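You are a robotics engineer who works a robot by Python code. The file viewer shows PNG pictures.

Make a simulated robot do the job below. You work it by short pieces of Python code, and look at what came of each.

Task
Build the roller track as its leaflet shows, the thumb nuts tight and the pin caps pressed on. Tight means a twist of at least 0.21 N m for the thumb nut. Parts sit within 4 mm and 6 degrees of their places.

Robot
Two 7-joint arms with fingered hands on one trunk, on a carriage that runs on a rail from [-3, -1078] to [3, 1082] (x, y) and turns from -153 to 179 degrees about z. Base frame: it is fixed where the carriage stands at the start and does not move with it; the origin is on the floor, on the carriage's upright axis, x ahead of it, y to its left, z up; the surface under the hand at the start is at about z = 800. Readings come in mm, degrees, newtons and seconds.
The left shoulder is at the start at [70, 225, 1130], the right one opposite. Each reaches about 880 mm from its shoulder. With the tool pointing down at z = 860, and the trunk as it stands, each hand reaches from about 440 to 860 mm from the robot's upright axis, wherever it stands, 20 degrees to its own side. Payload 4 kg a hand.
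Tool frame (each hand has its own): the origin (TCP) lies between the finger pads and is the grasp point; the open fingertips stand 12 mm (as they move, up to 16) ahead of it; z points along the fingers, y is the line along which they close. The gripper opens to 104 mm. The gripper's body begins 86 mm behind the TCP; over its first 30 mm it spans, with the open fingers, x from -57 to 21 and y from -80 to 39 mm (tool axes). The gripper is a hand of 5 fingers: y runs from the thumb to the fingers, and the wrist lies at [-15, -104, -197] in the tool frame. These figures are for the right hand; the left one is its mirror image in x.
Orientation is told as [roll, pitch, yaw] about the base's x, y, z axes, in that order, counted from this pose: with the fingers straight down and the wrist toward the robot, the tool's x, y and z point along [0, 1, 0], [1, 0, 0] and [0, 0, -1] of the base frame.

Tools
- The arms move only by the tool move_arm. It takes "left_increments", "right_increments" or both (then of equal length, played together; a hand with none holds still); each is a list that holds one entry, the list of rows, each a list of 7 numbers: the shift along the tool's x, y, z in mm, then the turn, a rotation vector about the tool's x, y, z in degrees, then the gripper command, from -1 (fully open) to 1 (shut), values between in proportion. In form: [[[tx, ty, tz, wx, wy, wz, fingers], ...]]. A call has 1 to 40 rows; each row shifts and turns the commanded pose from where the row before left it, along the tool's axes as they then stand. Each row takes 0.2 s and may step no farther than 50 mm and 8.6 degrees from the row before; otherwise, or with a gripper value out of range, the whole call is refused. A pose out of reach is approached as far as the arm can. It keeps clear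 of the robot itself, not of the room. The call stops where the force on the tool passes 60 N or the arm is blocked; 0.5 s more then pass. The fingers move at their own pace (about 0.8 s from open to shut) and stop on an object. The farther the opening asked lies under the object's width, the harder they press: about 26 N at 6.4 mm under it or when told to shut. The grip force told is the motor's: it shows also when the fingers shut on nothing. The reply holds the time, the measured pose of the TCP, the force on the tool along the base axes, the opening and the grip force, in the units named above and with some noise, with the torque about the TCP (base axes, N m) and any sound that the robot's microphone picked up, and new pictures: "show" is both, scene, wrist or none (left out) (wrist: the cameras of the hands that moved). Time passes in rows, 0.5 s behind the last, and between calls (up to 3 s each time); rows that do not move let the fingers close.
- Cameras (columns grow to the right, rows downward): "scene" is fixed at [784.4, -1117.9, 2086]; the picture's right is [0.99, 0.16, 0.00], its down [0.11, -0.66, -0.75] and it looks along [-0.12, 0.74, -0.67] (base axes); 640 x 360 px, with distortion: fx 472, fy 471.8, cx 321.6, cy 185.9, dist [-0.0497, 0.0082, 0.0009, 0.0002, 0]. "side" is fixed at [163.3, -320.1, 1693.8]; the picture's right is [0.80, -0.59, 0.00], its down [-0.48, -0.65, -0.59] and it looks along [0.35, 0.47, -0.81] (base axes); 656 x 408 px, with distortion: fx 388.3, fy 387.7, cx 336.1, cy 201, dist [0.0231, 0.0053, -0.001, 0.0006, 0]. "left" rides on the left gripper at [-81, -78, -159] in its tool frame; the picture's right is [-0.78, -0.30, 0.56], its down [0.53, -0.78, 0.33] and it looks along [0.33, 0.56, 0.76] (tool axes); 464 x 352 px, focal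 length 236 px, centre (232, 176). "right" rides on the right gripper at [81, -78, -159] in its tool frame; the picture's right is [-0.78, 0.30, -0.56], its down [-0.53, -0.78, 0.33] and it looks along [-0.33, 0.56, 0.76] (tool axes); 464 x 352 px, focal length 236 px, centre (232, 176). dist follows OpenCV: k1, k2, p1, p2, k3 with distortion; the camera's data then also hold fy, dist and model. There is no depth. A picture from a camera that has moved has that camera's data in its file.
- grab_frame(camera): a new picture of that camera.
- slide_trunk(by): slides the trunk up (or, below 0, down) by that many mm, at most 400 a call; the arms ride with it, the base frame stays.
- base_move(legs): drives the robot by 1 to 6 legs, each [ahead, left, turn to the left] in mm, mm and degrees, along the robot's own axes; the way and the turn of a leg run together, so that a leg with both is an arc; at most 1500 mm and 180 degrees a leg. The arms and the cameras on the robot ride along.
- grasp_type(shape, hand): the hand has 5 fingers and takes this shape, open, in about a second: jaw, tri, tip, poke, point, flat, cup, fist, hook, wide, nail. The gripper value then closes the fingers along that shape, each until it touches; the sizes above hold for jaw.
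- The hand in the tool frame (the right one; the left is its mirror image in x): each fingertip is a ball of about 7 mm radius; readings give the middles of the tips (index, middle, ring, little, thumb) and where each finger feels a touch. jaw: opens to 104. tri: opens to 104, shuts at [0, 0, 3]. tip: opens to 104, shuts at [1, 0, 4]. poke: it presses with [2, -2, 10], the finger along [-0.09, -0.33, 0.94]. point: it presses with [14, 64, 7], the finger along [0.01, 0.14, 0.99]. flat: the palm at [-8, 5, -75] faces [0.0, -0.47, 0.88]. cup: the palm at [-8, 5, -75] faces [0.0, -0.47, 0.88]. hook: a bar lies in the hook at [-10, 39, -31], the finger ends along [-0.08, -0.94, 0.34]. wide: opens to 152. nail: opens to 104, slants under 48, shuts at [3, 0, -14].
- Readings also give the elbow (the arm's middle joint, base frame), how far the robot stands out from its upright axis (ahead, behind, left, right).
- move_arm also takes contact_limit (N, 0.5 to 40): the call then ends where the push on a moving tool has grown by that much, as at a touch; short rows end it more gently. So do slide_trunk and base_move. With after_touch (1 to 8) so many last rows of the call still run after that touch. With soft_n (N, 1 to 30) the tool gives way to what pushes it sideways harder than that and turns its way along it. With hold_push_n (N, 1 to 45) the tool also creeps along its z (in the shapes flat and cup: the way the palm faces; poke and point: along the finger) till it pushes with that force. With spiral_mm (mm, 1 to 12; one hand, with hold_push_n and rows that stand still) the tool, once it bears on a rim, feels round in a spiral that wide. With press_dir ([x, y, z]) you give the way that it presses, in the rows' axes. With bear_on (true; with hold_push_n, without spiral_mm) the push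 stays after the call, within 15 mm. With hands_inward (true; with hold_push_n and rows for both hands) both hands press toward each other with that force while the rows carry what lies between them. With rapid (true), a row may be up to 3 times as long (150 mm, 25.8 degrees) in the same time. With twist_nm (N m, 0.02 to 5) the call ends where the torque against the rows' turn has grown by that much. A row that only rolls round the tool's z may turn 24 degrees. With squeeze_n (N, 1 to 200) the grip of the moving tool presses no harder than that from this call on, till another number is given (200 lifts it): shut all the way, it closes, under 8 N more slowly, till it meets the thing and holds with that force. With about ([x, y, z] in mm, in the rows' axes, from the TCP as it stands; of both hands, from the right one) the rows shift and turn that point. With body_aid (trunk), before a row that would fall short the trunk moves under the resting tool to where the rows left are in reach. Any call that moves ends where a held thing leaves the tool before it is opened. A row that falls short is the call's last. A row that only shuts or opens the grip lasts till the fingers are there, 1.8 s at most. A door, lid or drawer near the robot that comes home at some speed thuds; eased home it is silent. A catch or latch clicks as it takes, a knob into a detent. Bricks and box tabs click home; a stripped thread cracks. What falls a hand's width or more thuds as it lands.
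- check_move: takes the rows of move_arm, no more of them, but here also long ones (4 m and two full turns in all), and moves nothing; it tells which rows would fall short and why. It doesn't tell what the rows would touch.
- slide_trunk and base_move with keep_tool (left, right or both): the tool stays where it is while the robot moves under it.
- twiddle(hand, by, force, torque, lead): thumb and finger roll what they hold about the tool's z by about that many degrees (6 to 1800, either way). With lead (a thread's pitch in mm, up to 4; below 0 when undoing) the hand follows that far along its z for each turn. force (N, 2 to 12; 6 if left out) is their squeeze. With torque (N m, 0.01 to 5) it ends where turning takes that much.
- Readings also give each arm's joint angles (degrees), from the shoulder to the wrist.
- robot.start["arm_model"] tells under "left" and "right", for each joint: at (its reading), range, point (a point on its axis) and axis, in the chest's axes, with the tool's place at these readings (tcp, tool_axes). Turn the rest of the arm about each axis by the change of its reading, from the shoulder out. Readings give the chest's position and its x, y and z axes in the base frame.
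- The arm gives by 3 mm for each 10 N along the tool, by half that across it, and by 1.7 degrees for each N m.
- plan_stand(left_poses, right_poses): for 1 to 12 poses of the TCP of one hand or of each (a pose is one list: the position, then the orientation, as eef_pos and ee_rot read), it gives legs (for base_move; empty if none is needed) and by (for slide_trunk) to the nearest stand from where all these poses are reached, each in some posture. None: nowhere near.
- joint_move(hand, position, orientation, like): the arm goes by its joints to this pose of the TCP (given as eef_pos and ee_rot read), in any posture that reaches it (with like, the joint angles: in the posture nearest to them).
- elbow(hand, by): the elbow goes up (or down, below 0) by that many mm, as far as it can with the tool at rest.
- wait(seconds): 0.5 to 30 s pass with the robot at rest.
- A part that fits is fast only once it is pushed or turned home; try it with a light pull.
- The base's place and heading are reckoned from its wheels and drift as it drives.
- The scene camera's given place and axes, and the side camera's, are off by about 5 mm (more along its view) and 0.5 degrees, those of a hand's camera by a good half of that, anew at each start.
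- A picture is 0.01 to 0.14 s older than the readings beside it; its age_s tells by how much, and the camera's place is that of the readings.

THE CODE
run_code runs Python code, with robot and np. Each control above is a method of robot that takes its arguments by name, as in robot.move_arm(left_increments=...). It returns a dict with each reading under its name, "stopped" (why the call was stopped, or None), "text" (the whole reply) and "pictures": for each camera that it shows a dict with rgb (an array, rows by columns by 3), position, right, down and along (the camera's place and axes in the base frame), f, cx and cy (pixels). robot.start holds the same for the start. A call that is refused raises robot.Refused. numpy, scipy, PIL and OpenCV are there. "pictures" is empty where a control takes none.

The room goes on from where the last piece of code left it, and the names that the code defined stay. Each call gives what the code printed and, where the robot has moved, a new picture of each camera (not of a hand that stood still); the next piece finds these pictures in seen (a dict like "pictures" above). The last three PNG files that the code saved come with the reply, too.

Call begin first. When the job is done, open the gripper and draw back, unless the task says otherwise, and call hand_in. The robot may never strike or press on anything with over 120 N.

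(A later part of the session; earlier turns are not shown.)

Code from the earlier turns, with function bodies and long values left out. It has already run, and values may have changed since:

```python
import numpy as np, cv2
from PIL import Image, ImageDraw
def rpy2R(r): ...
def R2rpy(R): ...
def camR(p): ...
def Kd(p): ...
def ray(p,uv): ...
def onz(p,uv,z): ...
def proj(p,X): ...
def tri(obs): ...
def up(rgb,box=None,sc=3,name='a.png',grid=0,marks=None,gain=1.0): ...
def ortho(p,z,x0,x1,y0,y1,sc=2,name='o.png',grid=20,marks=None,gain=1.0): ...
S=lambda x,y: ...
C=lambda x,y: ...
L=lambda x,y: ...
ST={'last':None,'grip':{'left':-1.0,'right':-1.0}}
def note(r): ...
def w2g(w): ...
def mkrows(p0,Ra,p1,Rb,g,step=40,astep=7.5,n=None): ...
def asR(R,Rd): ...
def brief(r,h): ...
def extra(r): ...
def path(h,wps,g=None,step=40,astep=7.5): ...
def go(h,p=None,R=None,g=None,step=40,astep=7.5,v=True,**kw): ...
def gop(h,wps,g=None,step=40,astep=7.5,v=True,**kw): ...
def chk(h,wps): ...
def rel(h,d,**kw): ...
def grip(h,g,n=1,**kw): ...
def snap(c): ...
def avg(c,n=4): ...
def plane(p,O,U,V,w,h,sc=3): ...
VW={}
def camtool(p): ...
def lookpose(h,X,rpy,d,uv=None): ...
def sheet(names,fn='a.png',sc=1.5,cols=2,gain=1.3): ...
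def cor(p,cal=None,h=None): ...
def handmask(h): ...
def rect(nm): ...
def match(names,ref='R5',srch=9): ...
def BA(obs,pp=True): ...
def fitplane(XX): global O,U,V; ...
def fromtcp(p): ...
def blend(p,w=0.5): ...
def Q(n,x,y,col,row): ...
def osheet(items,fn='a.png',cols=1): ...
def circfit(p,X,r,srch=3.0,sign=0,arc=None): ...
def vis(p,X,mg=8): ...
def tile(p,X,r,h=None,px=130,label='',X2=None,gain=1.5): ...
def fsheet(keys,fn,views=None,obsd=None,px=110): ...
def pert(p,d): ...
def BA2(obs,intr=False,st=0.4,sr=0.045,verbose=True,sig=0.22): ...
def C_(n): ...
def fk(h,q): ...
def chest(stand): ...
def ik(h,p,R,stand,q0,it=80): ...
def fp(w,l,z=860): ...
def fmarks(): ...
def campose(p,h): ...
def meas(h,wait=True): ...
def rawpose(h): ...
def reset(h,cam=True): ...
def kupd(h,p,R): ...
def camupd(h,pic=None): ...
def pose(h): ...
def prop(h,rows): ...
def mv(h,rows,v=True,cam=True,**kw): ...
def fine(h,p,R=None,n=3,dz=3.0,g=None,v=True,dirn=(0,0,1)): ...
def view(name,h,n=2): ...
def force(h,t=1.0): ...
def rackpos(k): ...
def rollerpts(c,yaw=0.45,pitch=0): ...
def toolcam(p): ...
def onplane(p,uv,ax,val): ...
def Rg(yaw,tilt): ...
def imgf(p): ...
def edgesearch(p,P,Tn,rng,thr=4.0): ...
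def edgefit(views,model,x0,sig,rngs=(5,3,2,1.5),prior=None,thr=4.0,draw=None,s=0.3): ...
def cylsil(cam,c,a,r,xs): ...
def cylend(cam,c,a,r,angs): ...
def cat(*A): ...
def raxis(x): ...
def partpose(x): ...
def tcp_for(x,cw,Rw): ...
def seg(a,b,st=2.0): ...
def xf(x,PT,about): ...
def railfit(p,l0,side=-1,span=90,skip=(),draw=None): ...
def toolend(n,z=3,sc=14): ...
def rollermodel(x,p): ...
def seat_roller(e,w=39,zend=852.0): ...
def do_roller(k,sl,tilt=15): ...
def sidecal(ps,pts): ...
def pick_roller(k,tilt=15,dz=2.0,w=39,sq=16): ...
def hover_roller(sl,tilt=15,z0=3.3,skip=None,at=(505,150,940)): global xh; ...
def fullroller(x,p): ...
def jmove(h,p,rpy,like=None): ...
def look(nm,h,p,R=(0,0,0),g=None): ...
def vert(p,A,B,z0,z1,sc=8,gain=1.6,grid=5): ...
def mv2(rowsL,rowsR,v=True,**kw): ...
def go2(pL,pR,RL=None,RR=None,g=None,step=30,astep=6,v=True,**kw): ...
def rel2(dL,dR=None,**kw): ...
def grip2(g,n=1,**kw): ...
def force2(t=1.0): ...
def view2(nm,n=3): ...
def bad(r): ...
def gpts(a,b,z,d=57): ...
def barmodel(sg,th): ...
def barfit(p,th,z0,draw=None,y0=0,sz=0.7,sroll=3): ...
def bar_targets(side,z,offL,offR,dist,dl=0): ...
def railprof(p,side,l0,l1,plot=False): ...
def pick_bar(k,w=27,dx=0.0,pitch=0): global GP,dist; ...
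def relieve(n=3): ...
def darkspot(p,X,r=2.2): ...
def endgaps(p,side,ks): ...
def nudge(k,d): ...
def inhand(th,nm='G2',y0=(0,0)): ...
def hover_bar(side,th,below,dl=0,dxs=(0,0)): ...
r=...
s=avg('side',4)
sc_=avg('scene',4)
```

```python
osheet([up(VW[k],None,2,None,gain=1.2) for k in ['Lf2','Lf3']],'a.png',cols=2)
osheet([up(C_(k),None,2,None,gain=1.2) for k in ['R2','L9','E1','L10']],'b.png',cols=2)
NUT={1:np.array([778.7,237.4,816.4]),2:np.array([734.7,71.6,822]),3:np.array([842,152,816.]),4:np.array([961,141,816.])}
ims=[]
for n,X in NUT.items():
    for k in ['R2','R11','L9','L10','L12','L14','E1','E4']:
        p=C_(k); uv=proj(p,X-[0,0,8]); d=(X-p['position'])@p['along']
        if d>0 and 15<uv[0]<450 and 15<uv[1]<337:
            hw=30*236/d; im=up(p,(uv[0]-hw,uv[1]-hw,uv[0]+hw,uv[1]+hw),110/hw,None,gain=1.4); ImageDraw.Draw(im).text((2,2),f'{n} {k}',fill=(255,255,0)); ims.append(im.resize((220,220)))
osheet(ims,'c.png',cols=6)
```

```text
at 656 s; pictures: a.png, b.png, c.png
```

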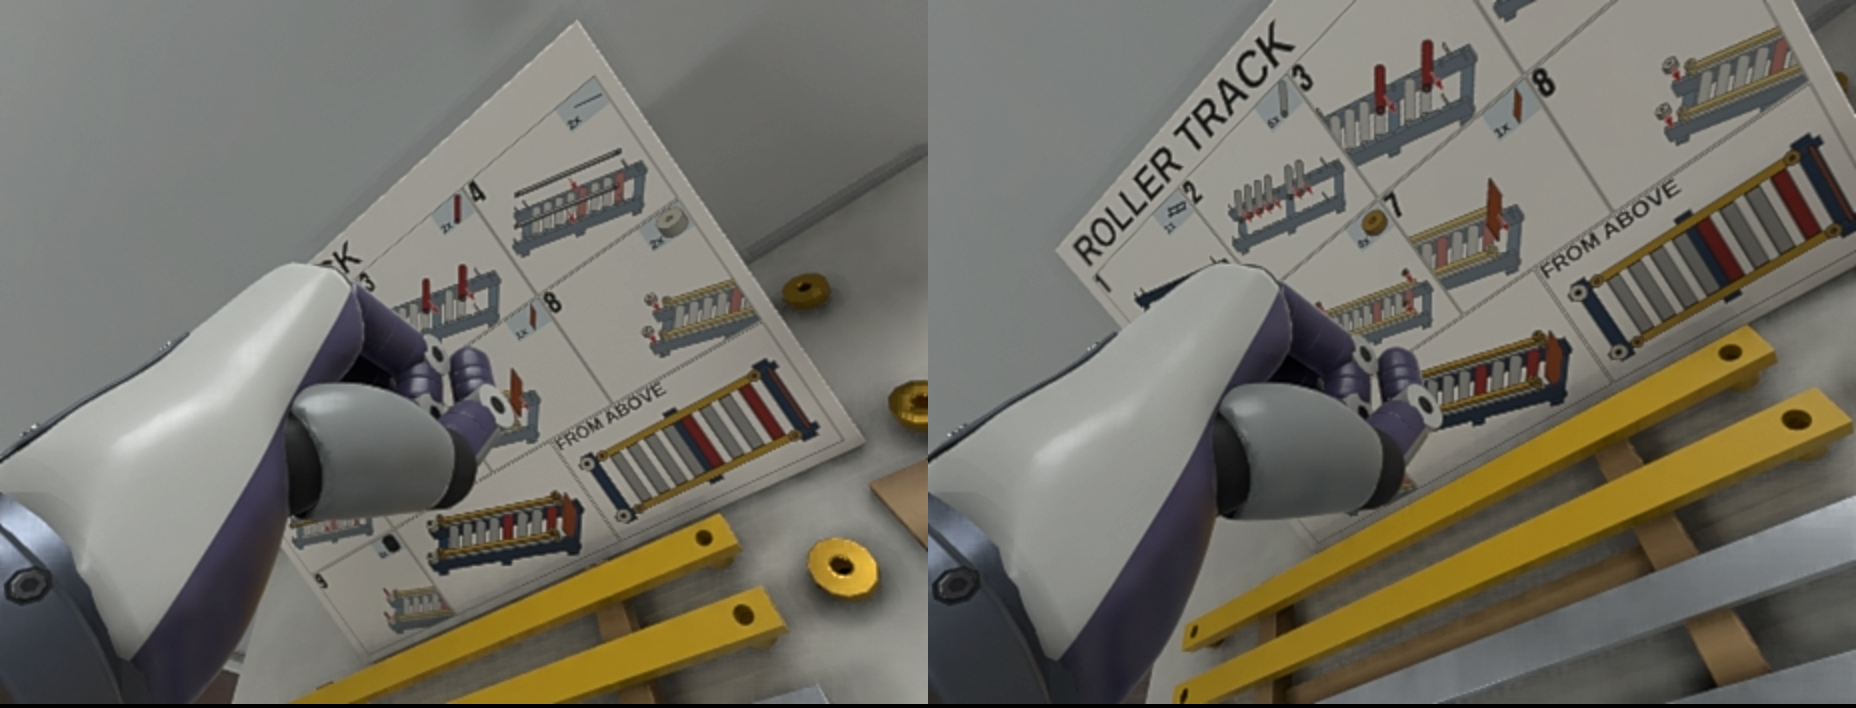

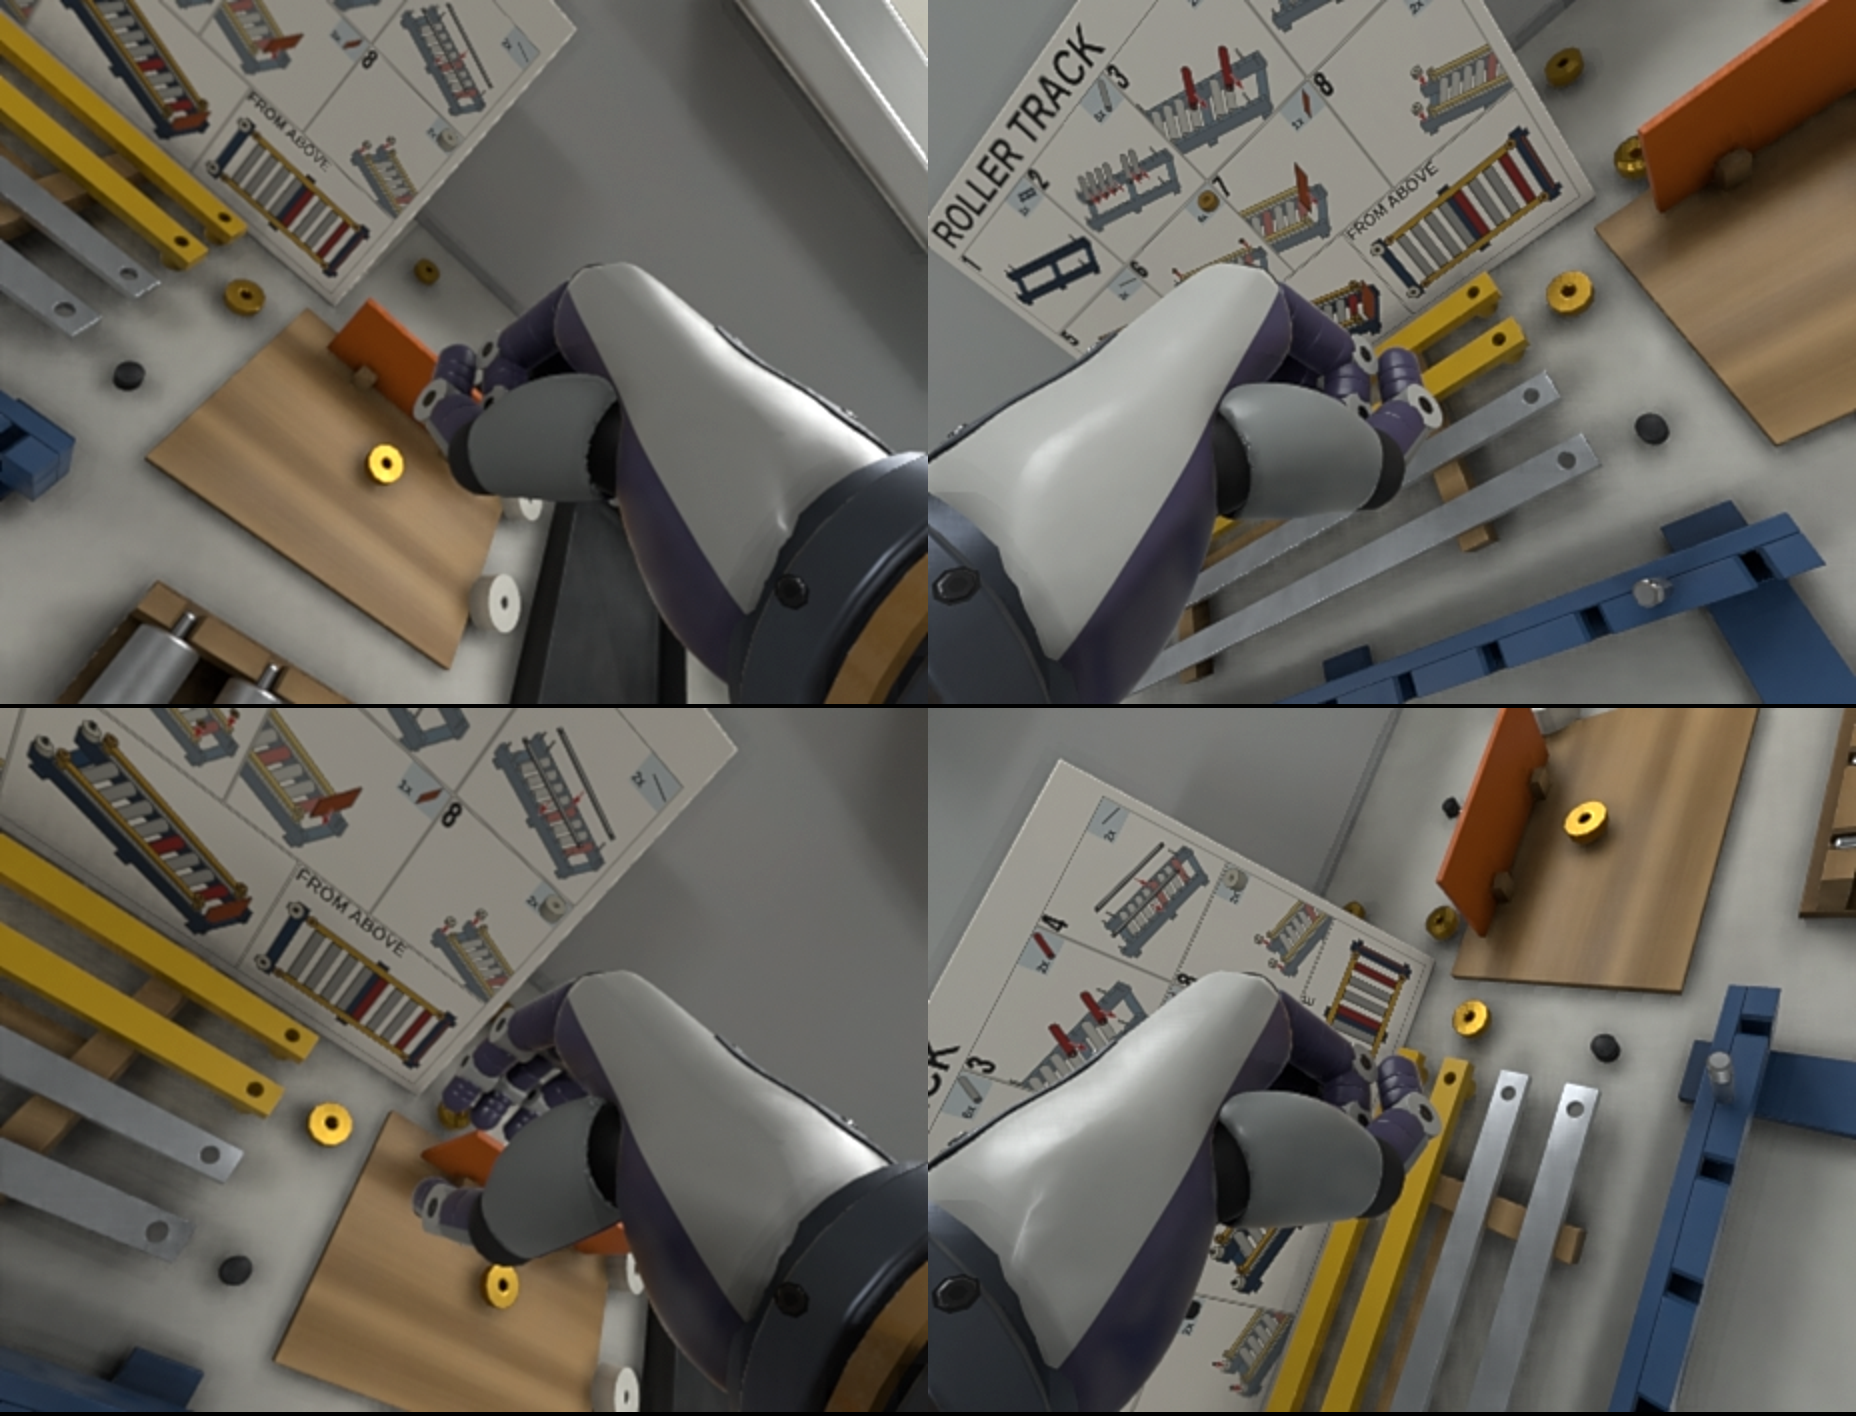

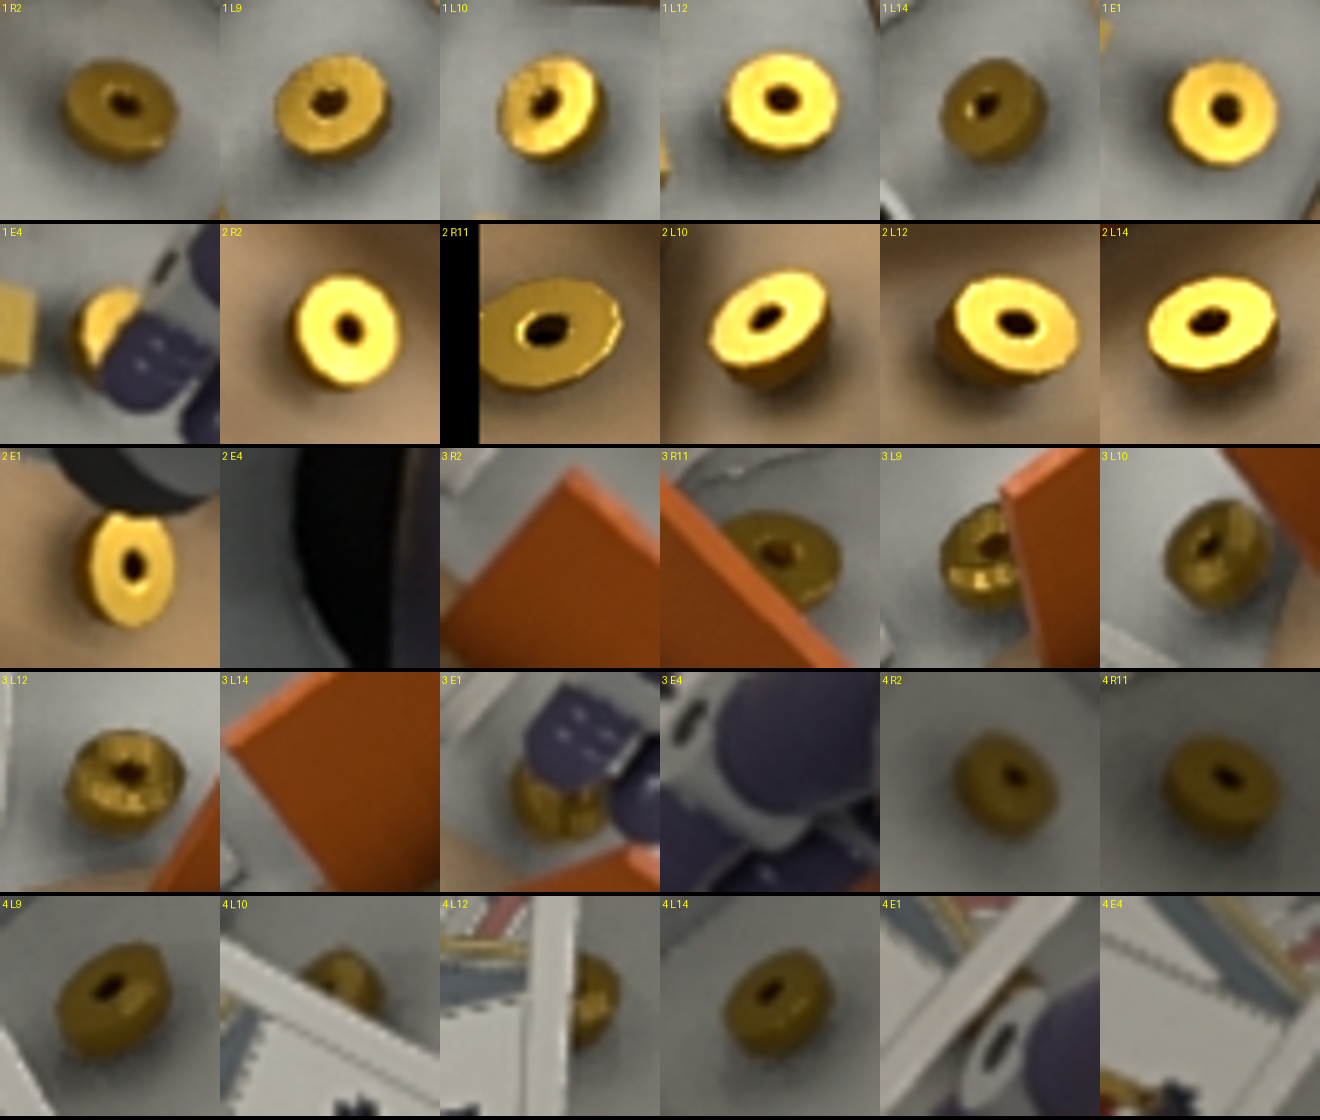

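```python
osheet([up(C_('L10'),(230,0,400,170),5,None,grid=20,gain=1.4),up(C_('L12'),(230,0,464,200),4,None,grid=20,gain=1.4),up(C_('R11'),None,2,None,grid=40,gain=1.4),up(C_('L14'),None,2,None,grid=40,gain=1.4)],'a.png',cols=2)
osheet([up(C_('R10'),None,2,None,grid=40,gain=1.4),up(C_('R1'),None,2,None,grid=40,gain=1.4)],'b.png',cols=2)
```

```text
at 656 s; pictures: a.png, b.png
```

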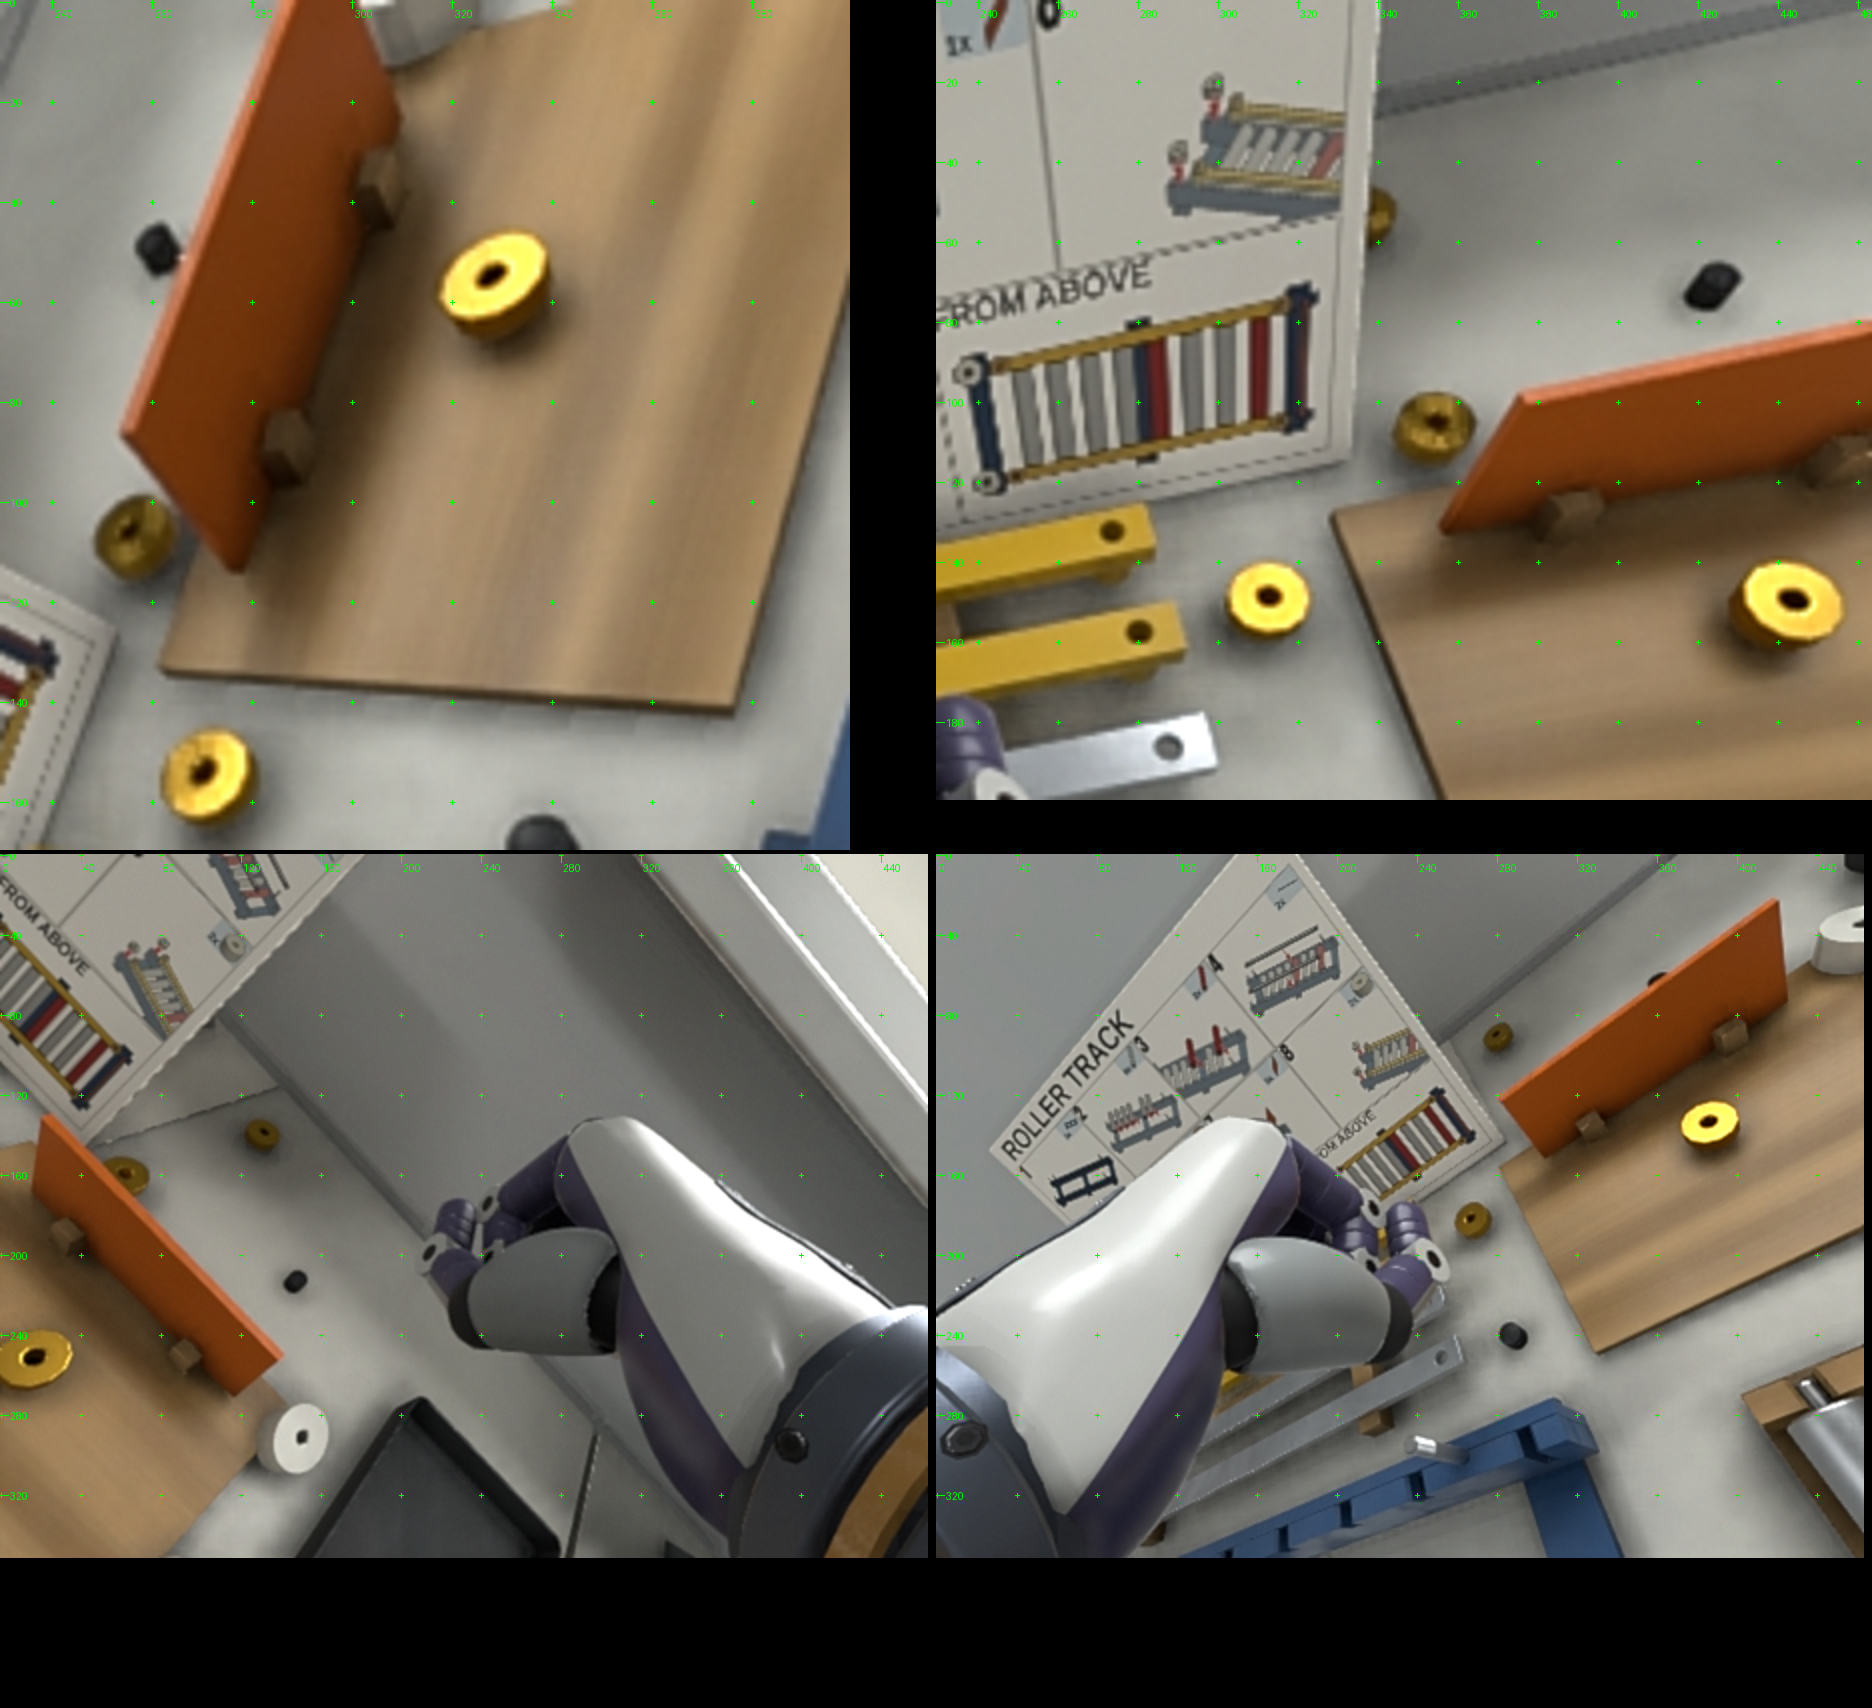

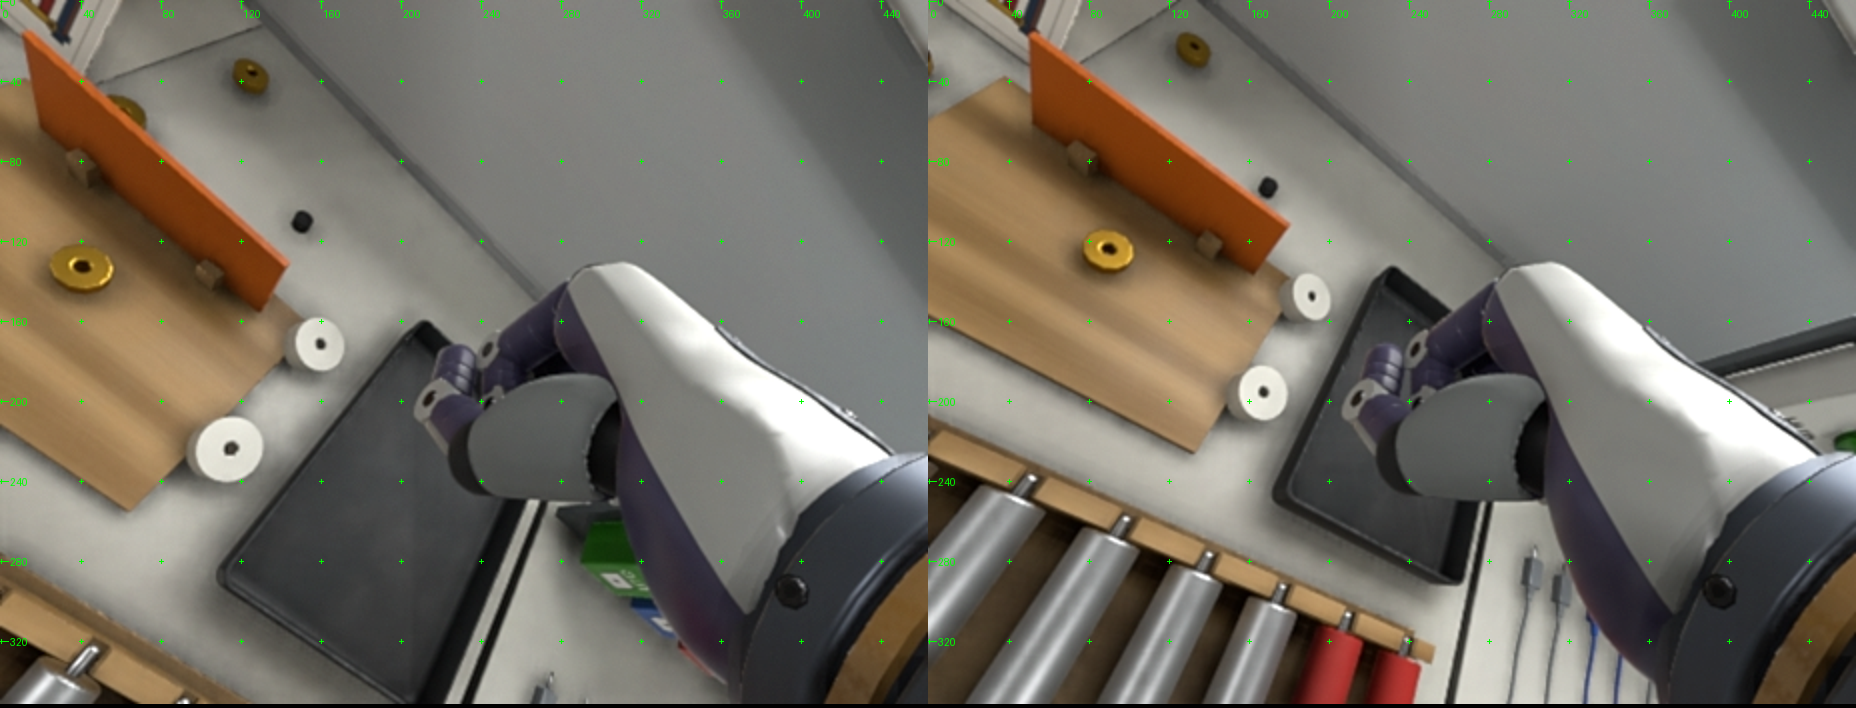

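```python
c=lambda k:C_(k)
A=tri([(c('L10'),(255,86)),(c('L12'),(375.5,99.5)),(c('R11'),(21,130)),(c('L14'),(282,122)),(c('R10'),(12,16.5)),(c('R1'),(51,16.5))]);print('top+y',A)
B=tri([(c('L10'),(277,113)),(c('L12'),(357,132)),(c('R11'),(16,167)),(c('L14'),(304,151)),(c('R10'),(20,63)),(c('R1'),(52,61))]);print('bot+y',B)
C=tri([(c('R11'),(139,252)),(c('L14'),(421,24)),(c('R10'),(142,133)),(c('R1'),(178,113))]);print('top-y',C)
D=tri([(c('R11'),(117,270)),(c('L14'),(425,72)),(c('R10'),(131,155)),(c('R1'),(163,136))]);print('bot-y',D)
print('table back edge',onz(c('R10'),(160,45),800),onz(c('R10'),(240,128),800),onz(c('R11'),(140,117),800))
print('wall?',onz(c('R10'),(165,42),800),onz(c('R11'),(144,113),800))
print('sill',tri([(c('R11'),(330,15)),(c('R2'),(373,8))]))
def circ(cn,r,angs,a=None):
    t=np.radians(angs); cn=np.array(cn,float)
    if a is None: u,v=np.array([1.,0,0]),np.array([0,1.,0])
    else: u=np.cross([0,1,0],a);u/=np.linalg.norm(u);v=np.cross(a,u)
    return cn+r*(np.outer(np.cos(t),u)+np.outer(np.sin(t),v)),np.outer(-np.sin(t),u)+np.outer(np.cos(t),v)
def nutmodel(x,p):
    cn=x[:3]; a=np.array([0,0,1.])
    return cat(circ(cn,x[3],np.arange(0,360,10)),cylend(p['position'],cn-[0,0,x[4]],a,x[3],np.arange(-60,61,10)),circ(cn,x[5],np.arange(0,360,24)))
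x,i=edgefit([c(k) for k in ['L10','L12','L14','R2','R10','R1']],nutmodel,[734.7,71.6,822,14.7,15,4.3],[3,3,3,1,4,1],rngs=(2,1.5,1.2),draw='a.png');print(x,i)
x,i=edgefit([c(k) for k in ['L9','L10','L12','L14','R2','E1']],nutmodel,[778.7,237.4,816.4,14.7,15,4.3],[3,3,3,1,4,1],rngs=(2,1.5,1.2));print(x,i)
```

```text
top+y (array([794.6, 164.8, 883.4]), [0.4, 1.0, 1.5, 1.0, 0.9, 0.3])
bot+y (array([793.4, 164. , 811.6]), [1.0, 0.5, 1.0, 0.5, 0.5, 0.8])
top-y (array([792.7, -14.4, 882.6]), [0.6, 0.9, 0.5, 1.3])
bot-y (array([793.6, -15.1, 811.6]), [1.5, 0.7, 1.5, 0.5])
table back edge [1026.3  106.3  800. ] [1021.5 -125.   800. ] [1031.6  182.3  800. ]
wall? [1043.6  106.8  800. ] [1049.2  188.1  800. ]
sill (array([1239.3,   66.9, 1154. ]), [0.5, 0.5])
[734.5  71.8 822.5  14.5   9.6   4.2] {'n': 370, 'inl': 362, 'med': 0.13, 'sd': [0.1, 0.09, 0.15, 0.07, 0.38, 0.11]}
[778.9 236.8 815.   14.3   9.5   4.2] {'n': 379, 'inl': 356, 'med': 0.18, 'sd': [0.22, 0.1, 0.34, 0.09, 0.37, 0.13]}
at 656 s; pictures: a.png
```

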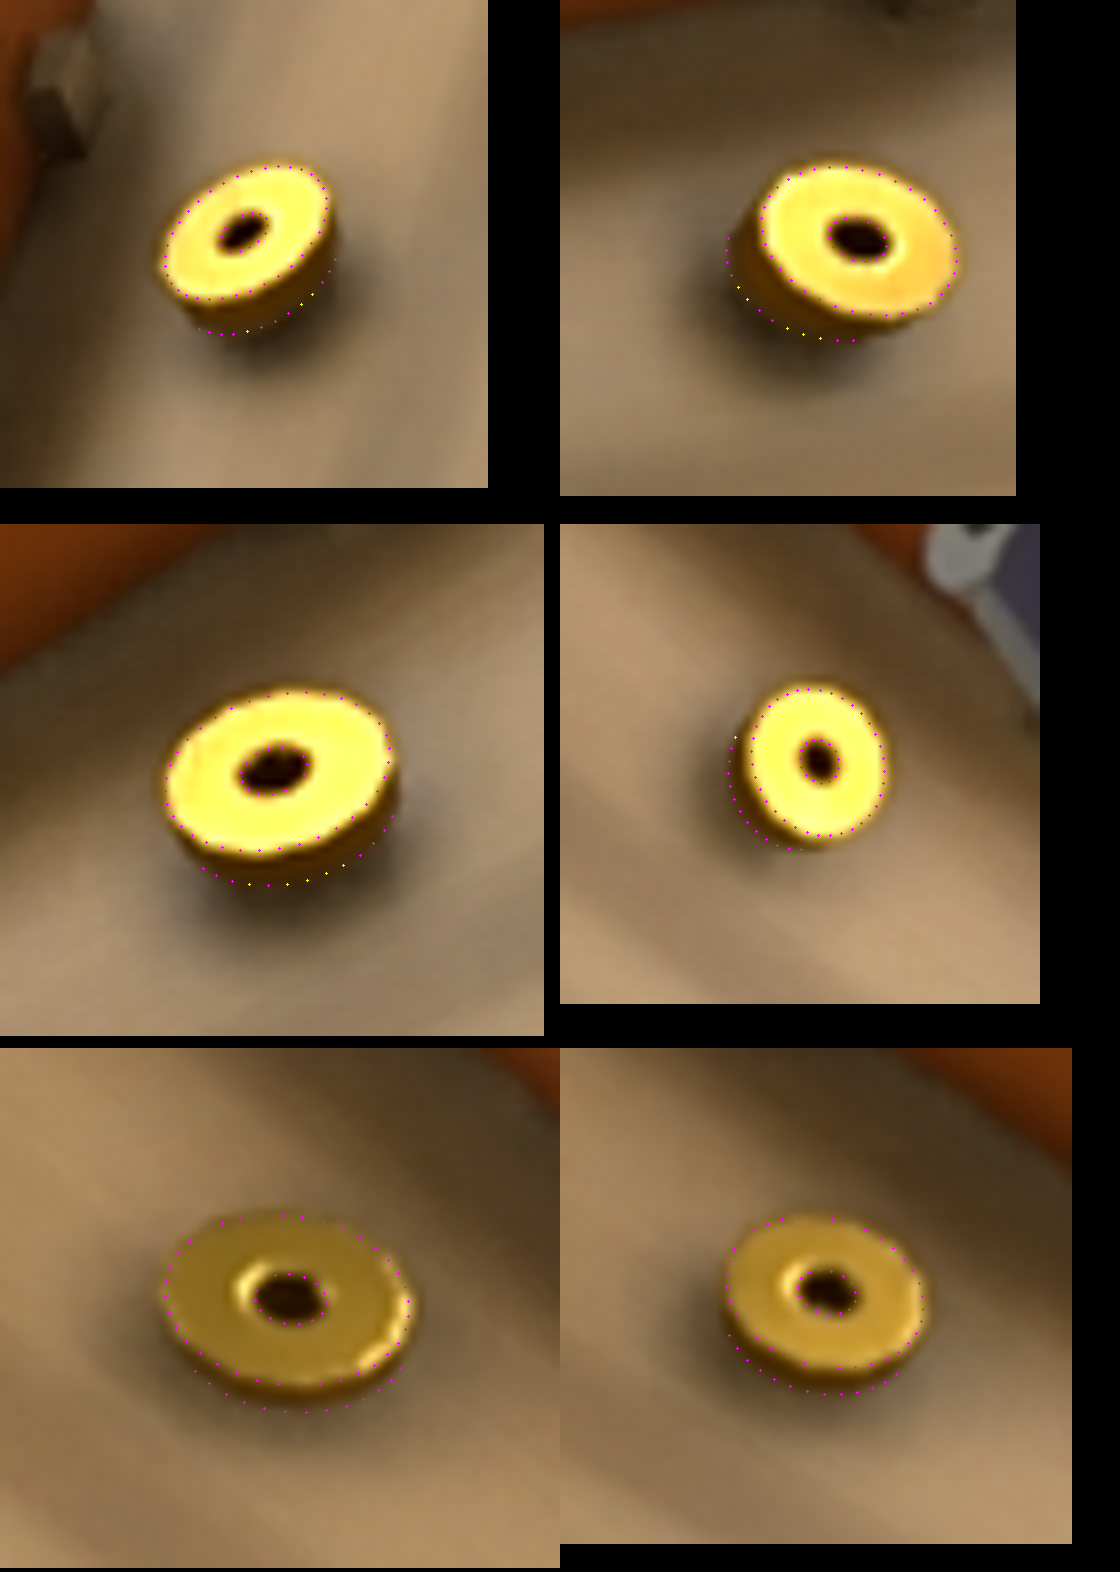

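```python
h='right'
NUT[1]=np.array([778.8,237.0,816.2]);NUT[2]=np.array([734.5,71.8,822.4])
chk(h,[((720,237,960),(0,0,-10)),((778.8,237,900),(0,0,-10)),((778.8,237,814),(0,0,-10)),((778.8,237,960),(0,0,0)),((607.3,274.8,960),(0,0,0)),((607.3,274.8,915),(0,0,0))])
r=go(h,(715,200,950),(0,0,0),g=w2g(46))
p=view('H1',h,3)
r=go(h,(778.8,237,900),(0,0,0),g=w2g(46))
p2=view('H2',h,3)
osheet([up(q,None,2,None,gain=1.3,marks=proj(q,NUT[1])) for q in(p,p2)],'a.png',cols=2)
print(ST['last']['right_fingertips'],ST['last']['right_joint angles'])
```

```text
every row is in reach
right fingertips at the last pose, as now bent (base frame): [[628.0, 276.0, 911.0], [603.0, 266.0, 962.0], [600.0, 250.0, 971.0], [599.0, 239.0, 977.0], [585.0, 275.0, 912.0]]
t=658.1 right pos=[715.4, 198.7, 950.3] rot=[0.1, 0.2, 0.2] F=[-0.1, -0.7, 0.0] T=[0.02, 0.02, 0.01] w=45.4 gf=0.0 stop=None est [715.4 199.2 949.9] 
t=659.7 right pos=[779.6, 238.9, 899.8] rot=[-0.2, 0.0, 0.2] F=[0.3, 0.1, 0.8] T=[0.0, 0.0, 0.0] w=45.4 gf=0.0 stop=None est [779.5 238.  899.7] 
[[1.1, 30.0, 4.6], [-8.6, -4.1, -45.6], [-25.1, -7.4, -56.3], [-35.9, -8.1, -62.3], [-0.6, -30.5, 3.2]] [77.2, 28.6, -73.7, 52.1, 59.8, -56.6, 25.4]
at 660 s; pictures: scene, right, side, a.png
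```

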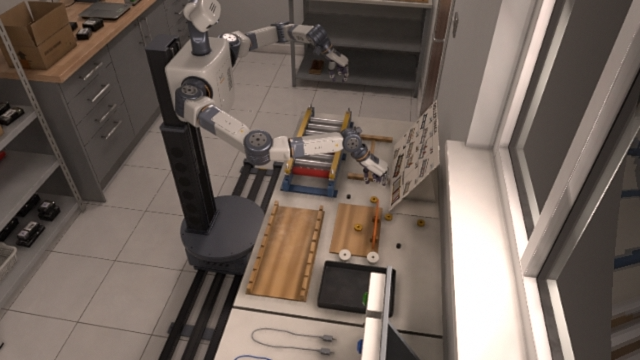

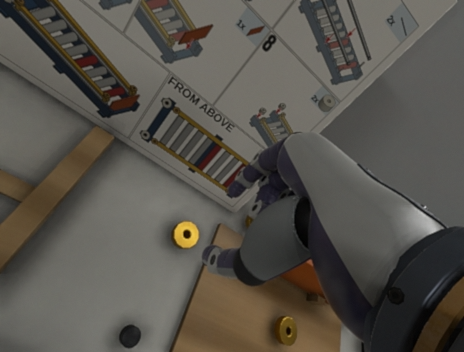

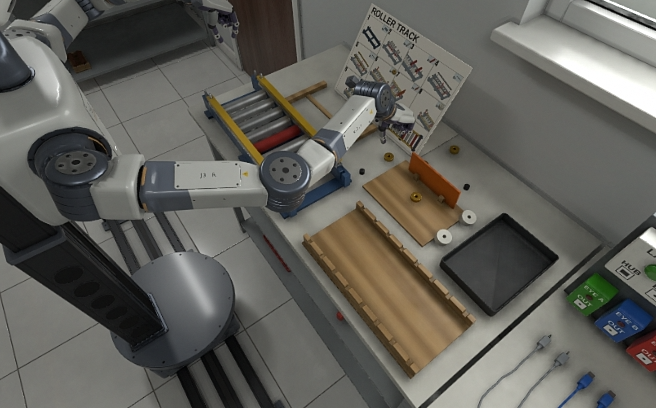

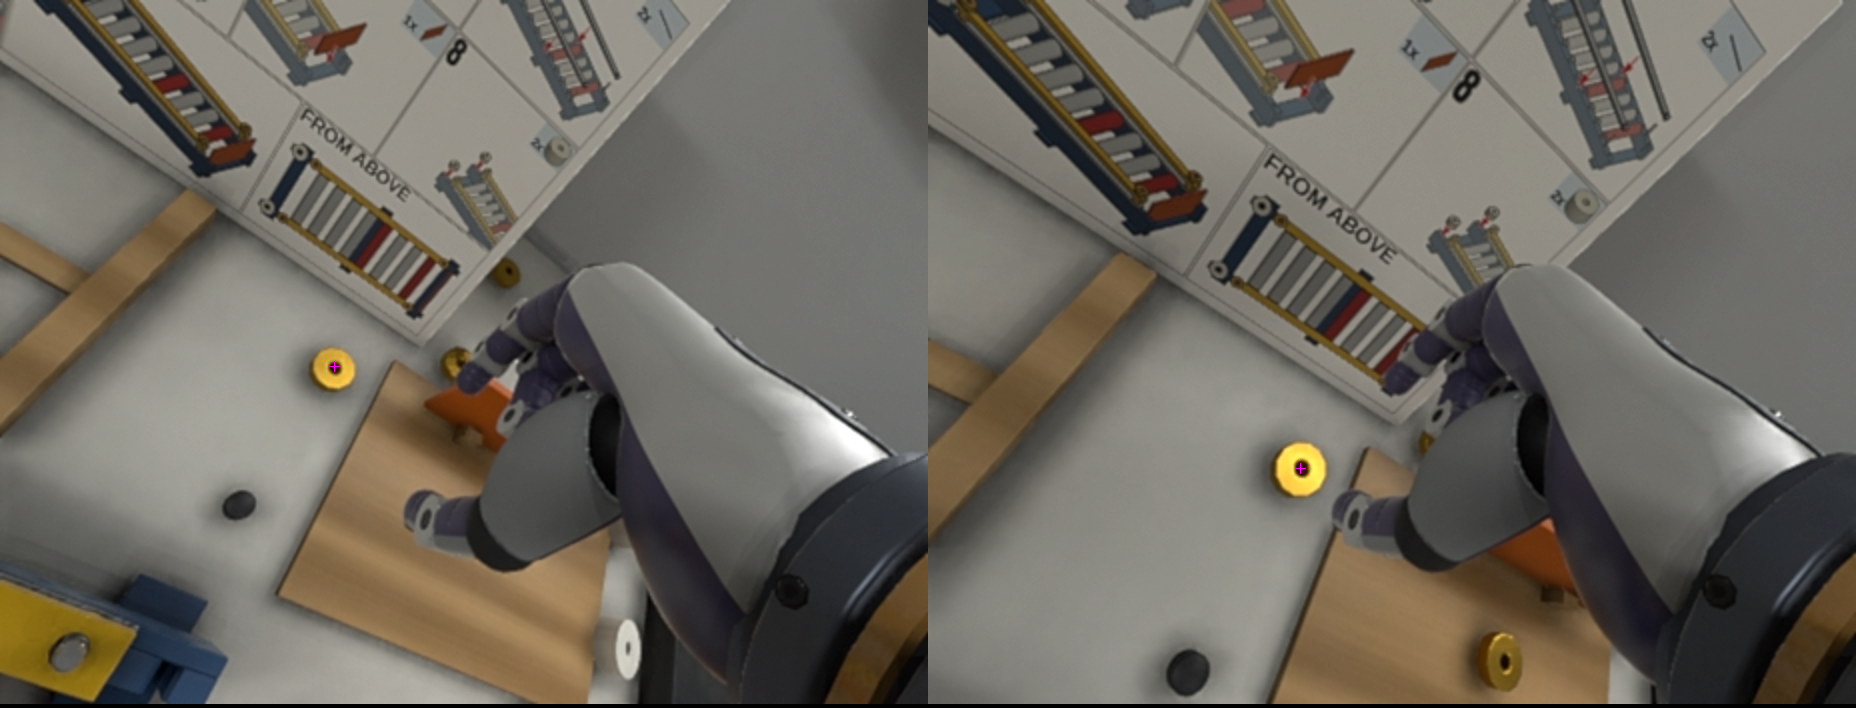

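```python
r=go(h,(778.8,237,860),(0,0,-5),step=20)
p3=view('H3',h,3)
r=go(h,(778.8,237,835),(0,0,-5),step=10,contact_limit=4)
p4=view('H4',h,3)
def nutmodel(x,p):
    cn=x[:3]; a=np.array([0,0,1.])
    return cat(circ(cn,14.45,np.arange(0,360,10)),circ(cn,4.2,np.arange(0,360,24)))
for vs in (['H1'],['H2'],['H3'],['H4'],['H1','H2','H3','H4']):
    x,i=edgefit([C_(k) for k in vs],nutmodel,NUT[1],[3,3,0.05 if len(vs)==1 else 2],rngs=(2,1.5,1.2),draw='b.png');print(vs,x,i)
osheet([ortho(q,816.2,755,803,213,261,10,None,10) for q in(p2,p3,p4)],'a.png',cols=3)
```

```text
t=661.1 right pos=[778.5, 237.6, 860.0] rot=[0.1, -0.2, -4.8] F=[0.1, -0.3, 0.5] T=[0.02, 0.0, 0.01] w=45.4 gf=0.1 stop=None est [778.3 237.4 859.8] 
t=663.1 right pos=[780.1, 236.6, 836.1] rot=[0.1, -0.1, -5.5] F=[-0.1, 0.6, 0.3] T=[0.02, 0.04, 0.01] w=45.4 gf=0.0 stop=None est [779.4 237.1 835.3] 
['H1'] [777.8 236.  816.2] {'n': 51, 'inl': 51, 'med': 0.24, 'sd': [0.22, 0.21, 0.05]}
['H2'] [779.1 236.2 816.2] {'n': 51, 'inl': 51, 'med': 0.24, 'sd': [0.19, 0.19, 0.05]}
['H3'] [779.2 238.2 816.2] {'n': 51, 'inl': 44, 'med': 0.29, 'sd': [0.19, 0.18, 0.05]}
['H4'] [778.9 238.  816.2] {'n': 50, 'inl': 44, 'med': 0.23, 'sd': [0.17, 0.18, 0.05]}
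['H1', 'H2', 'H3', 'H4'] [780.6 235.3 811.1] {'n': 203, 'inl': 176, 'med': 0.3, 'sd': [0.23, 0.24, 0.58]}
at 664 s; pictures: scene, right, side, b.png, a.png
```

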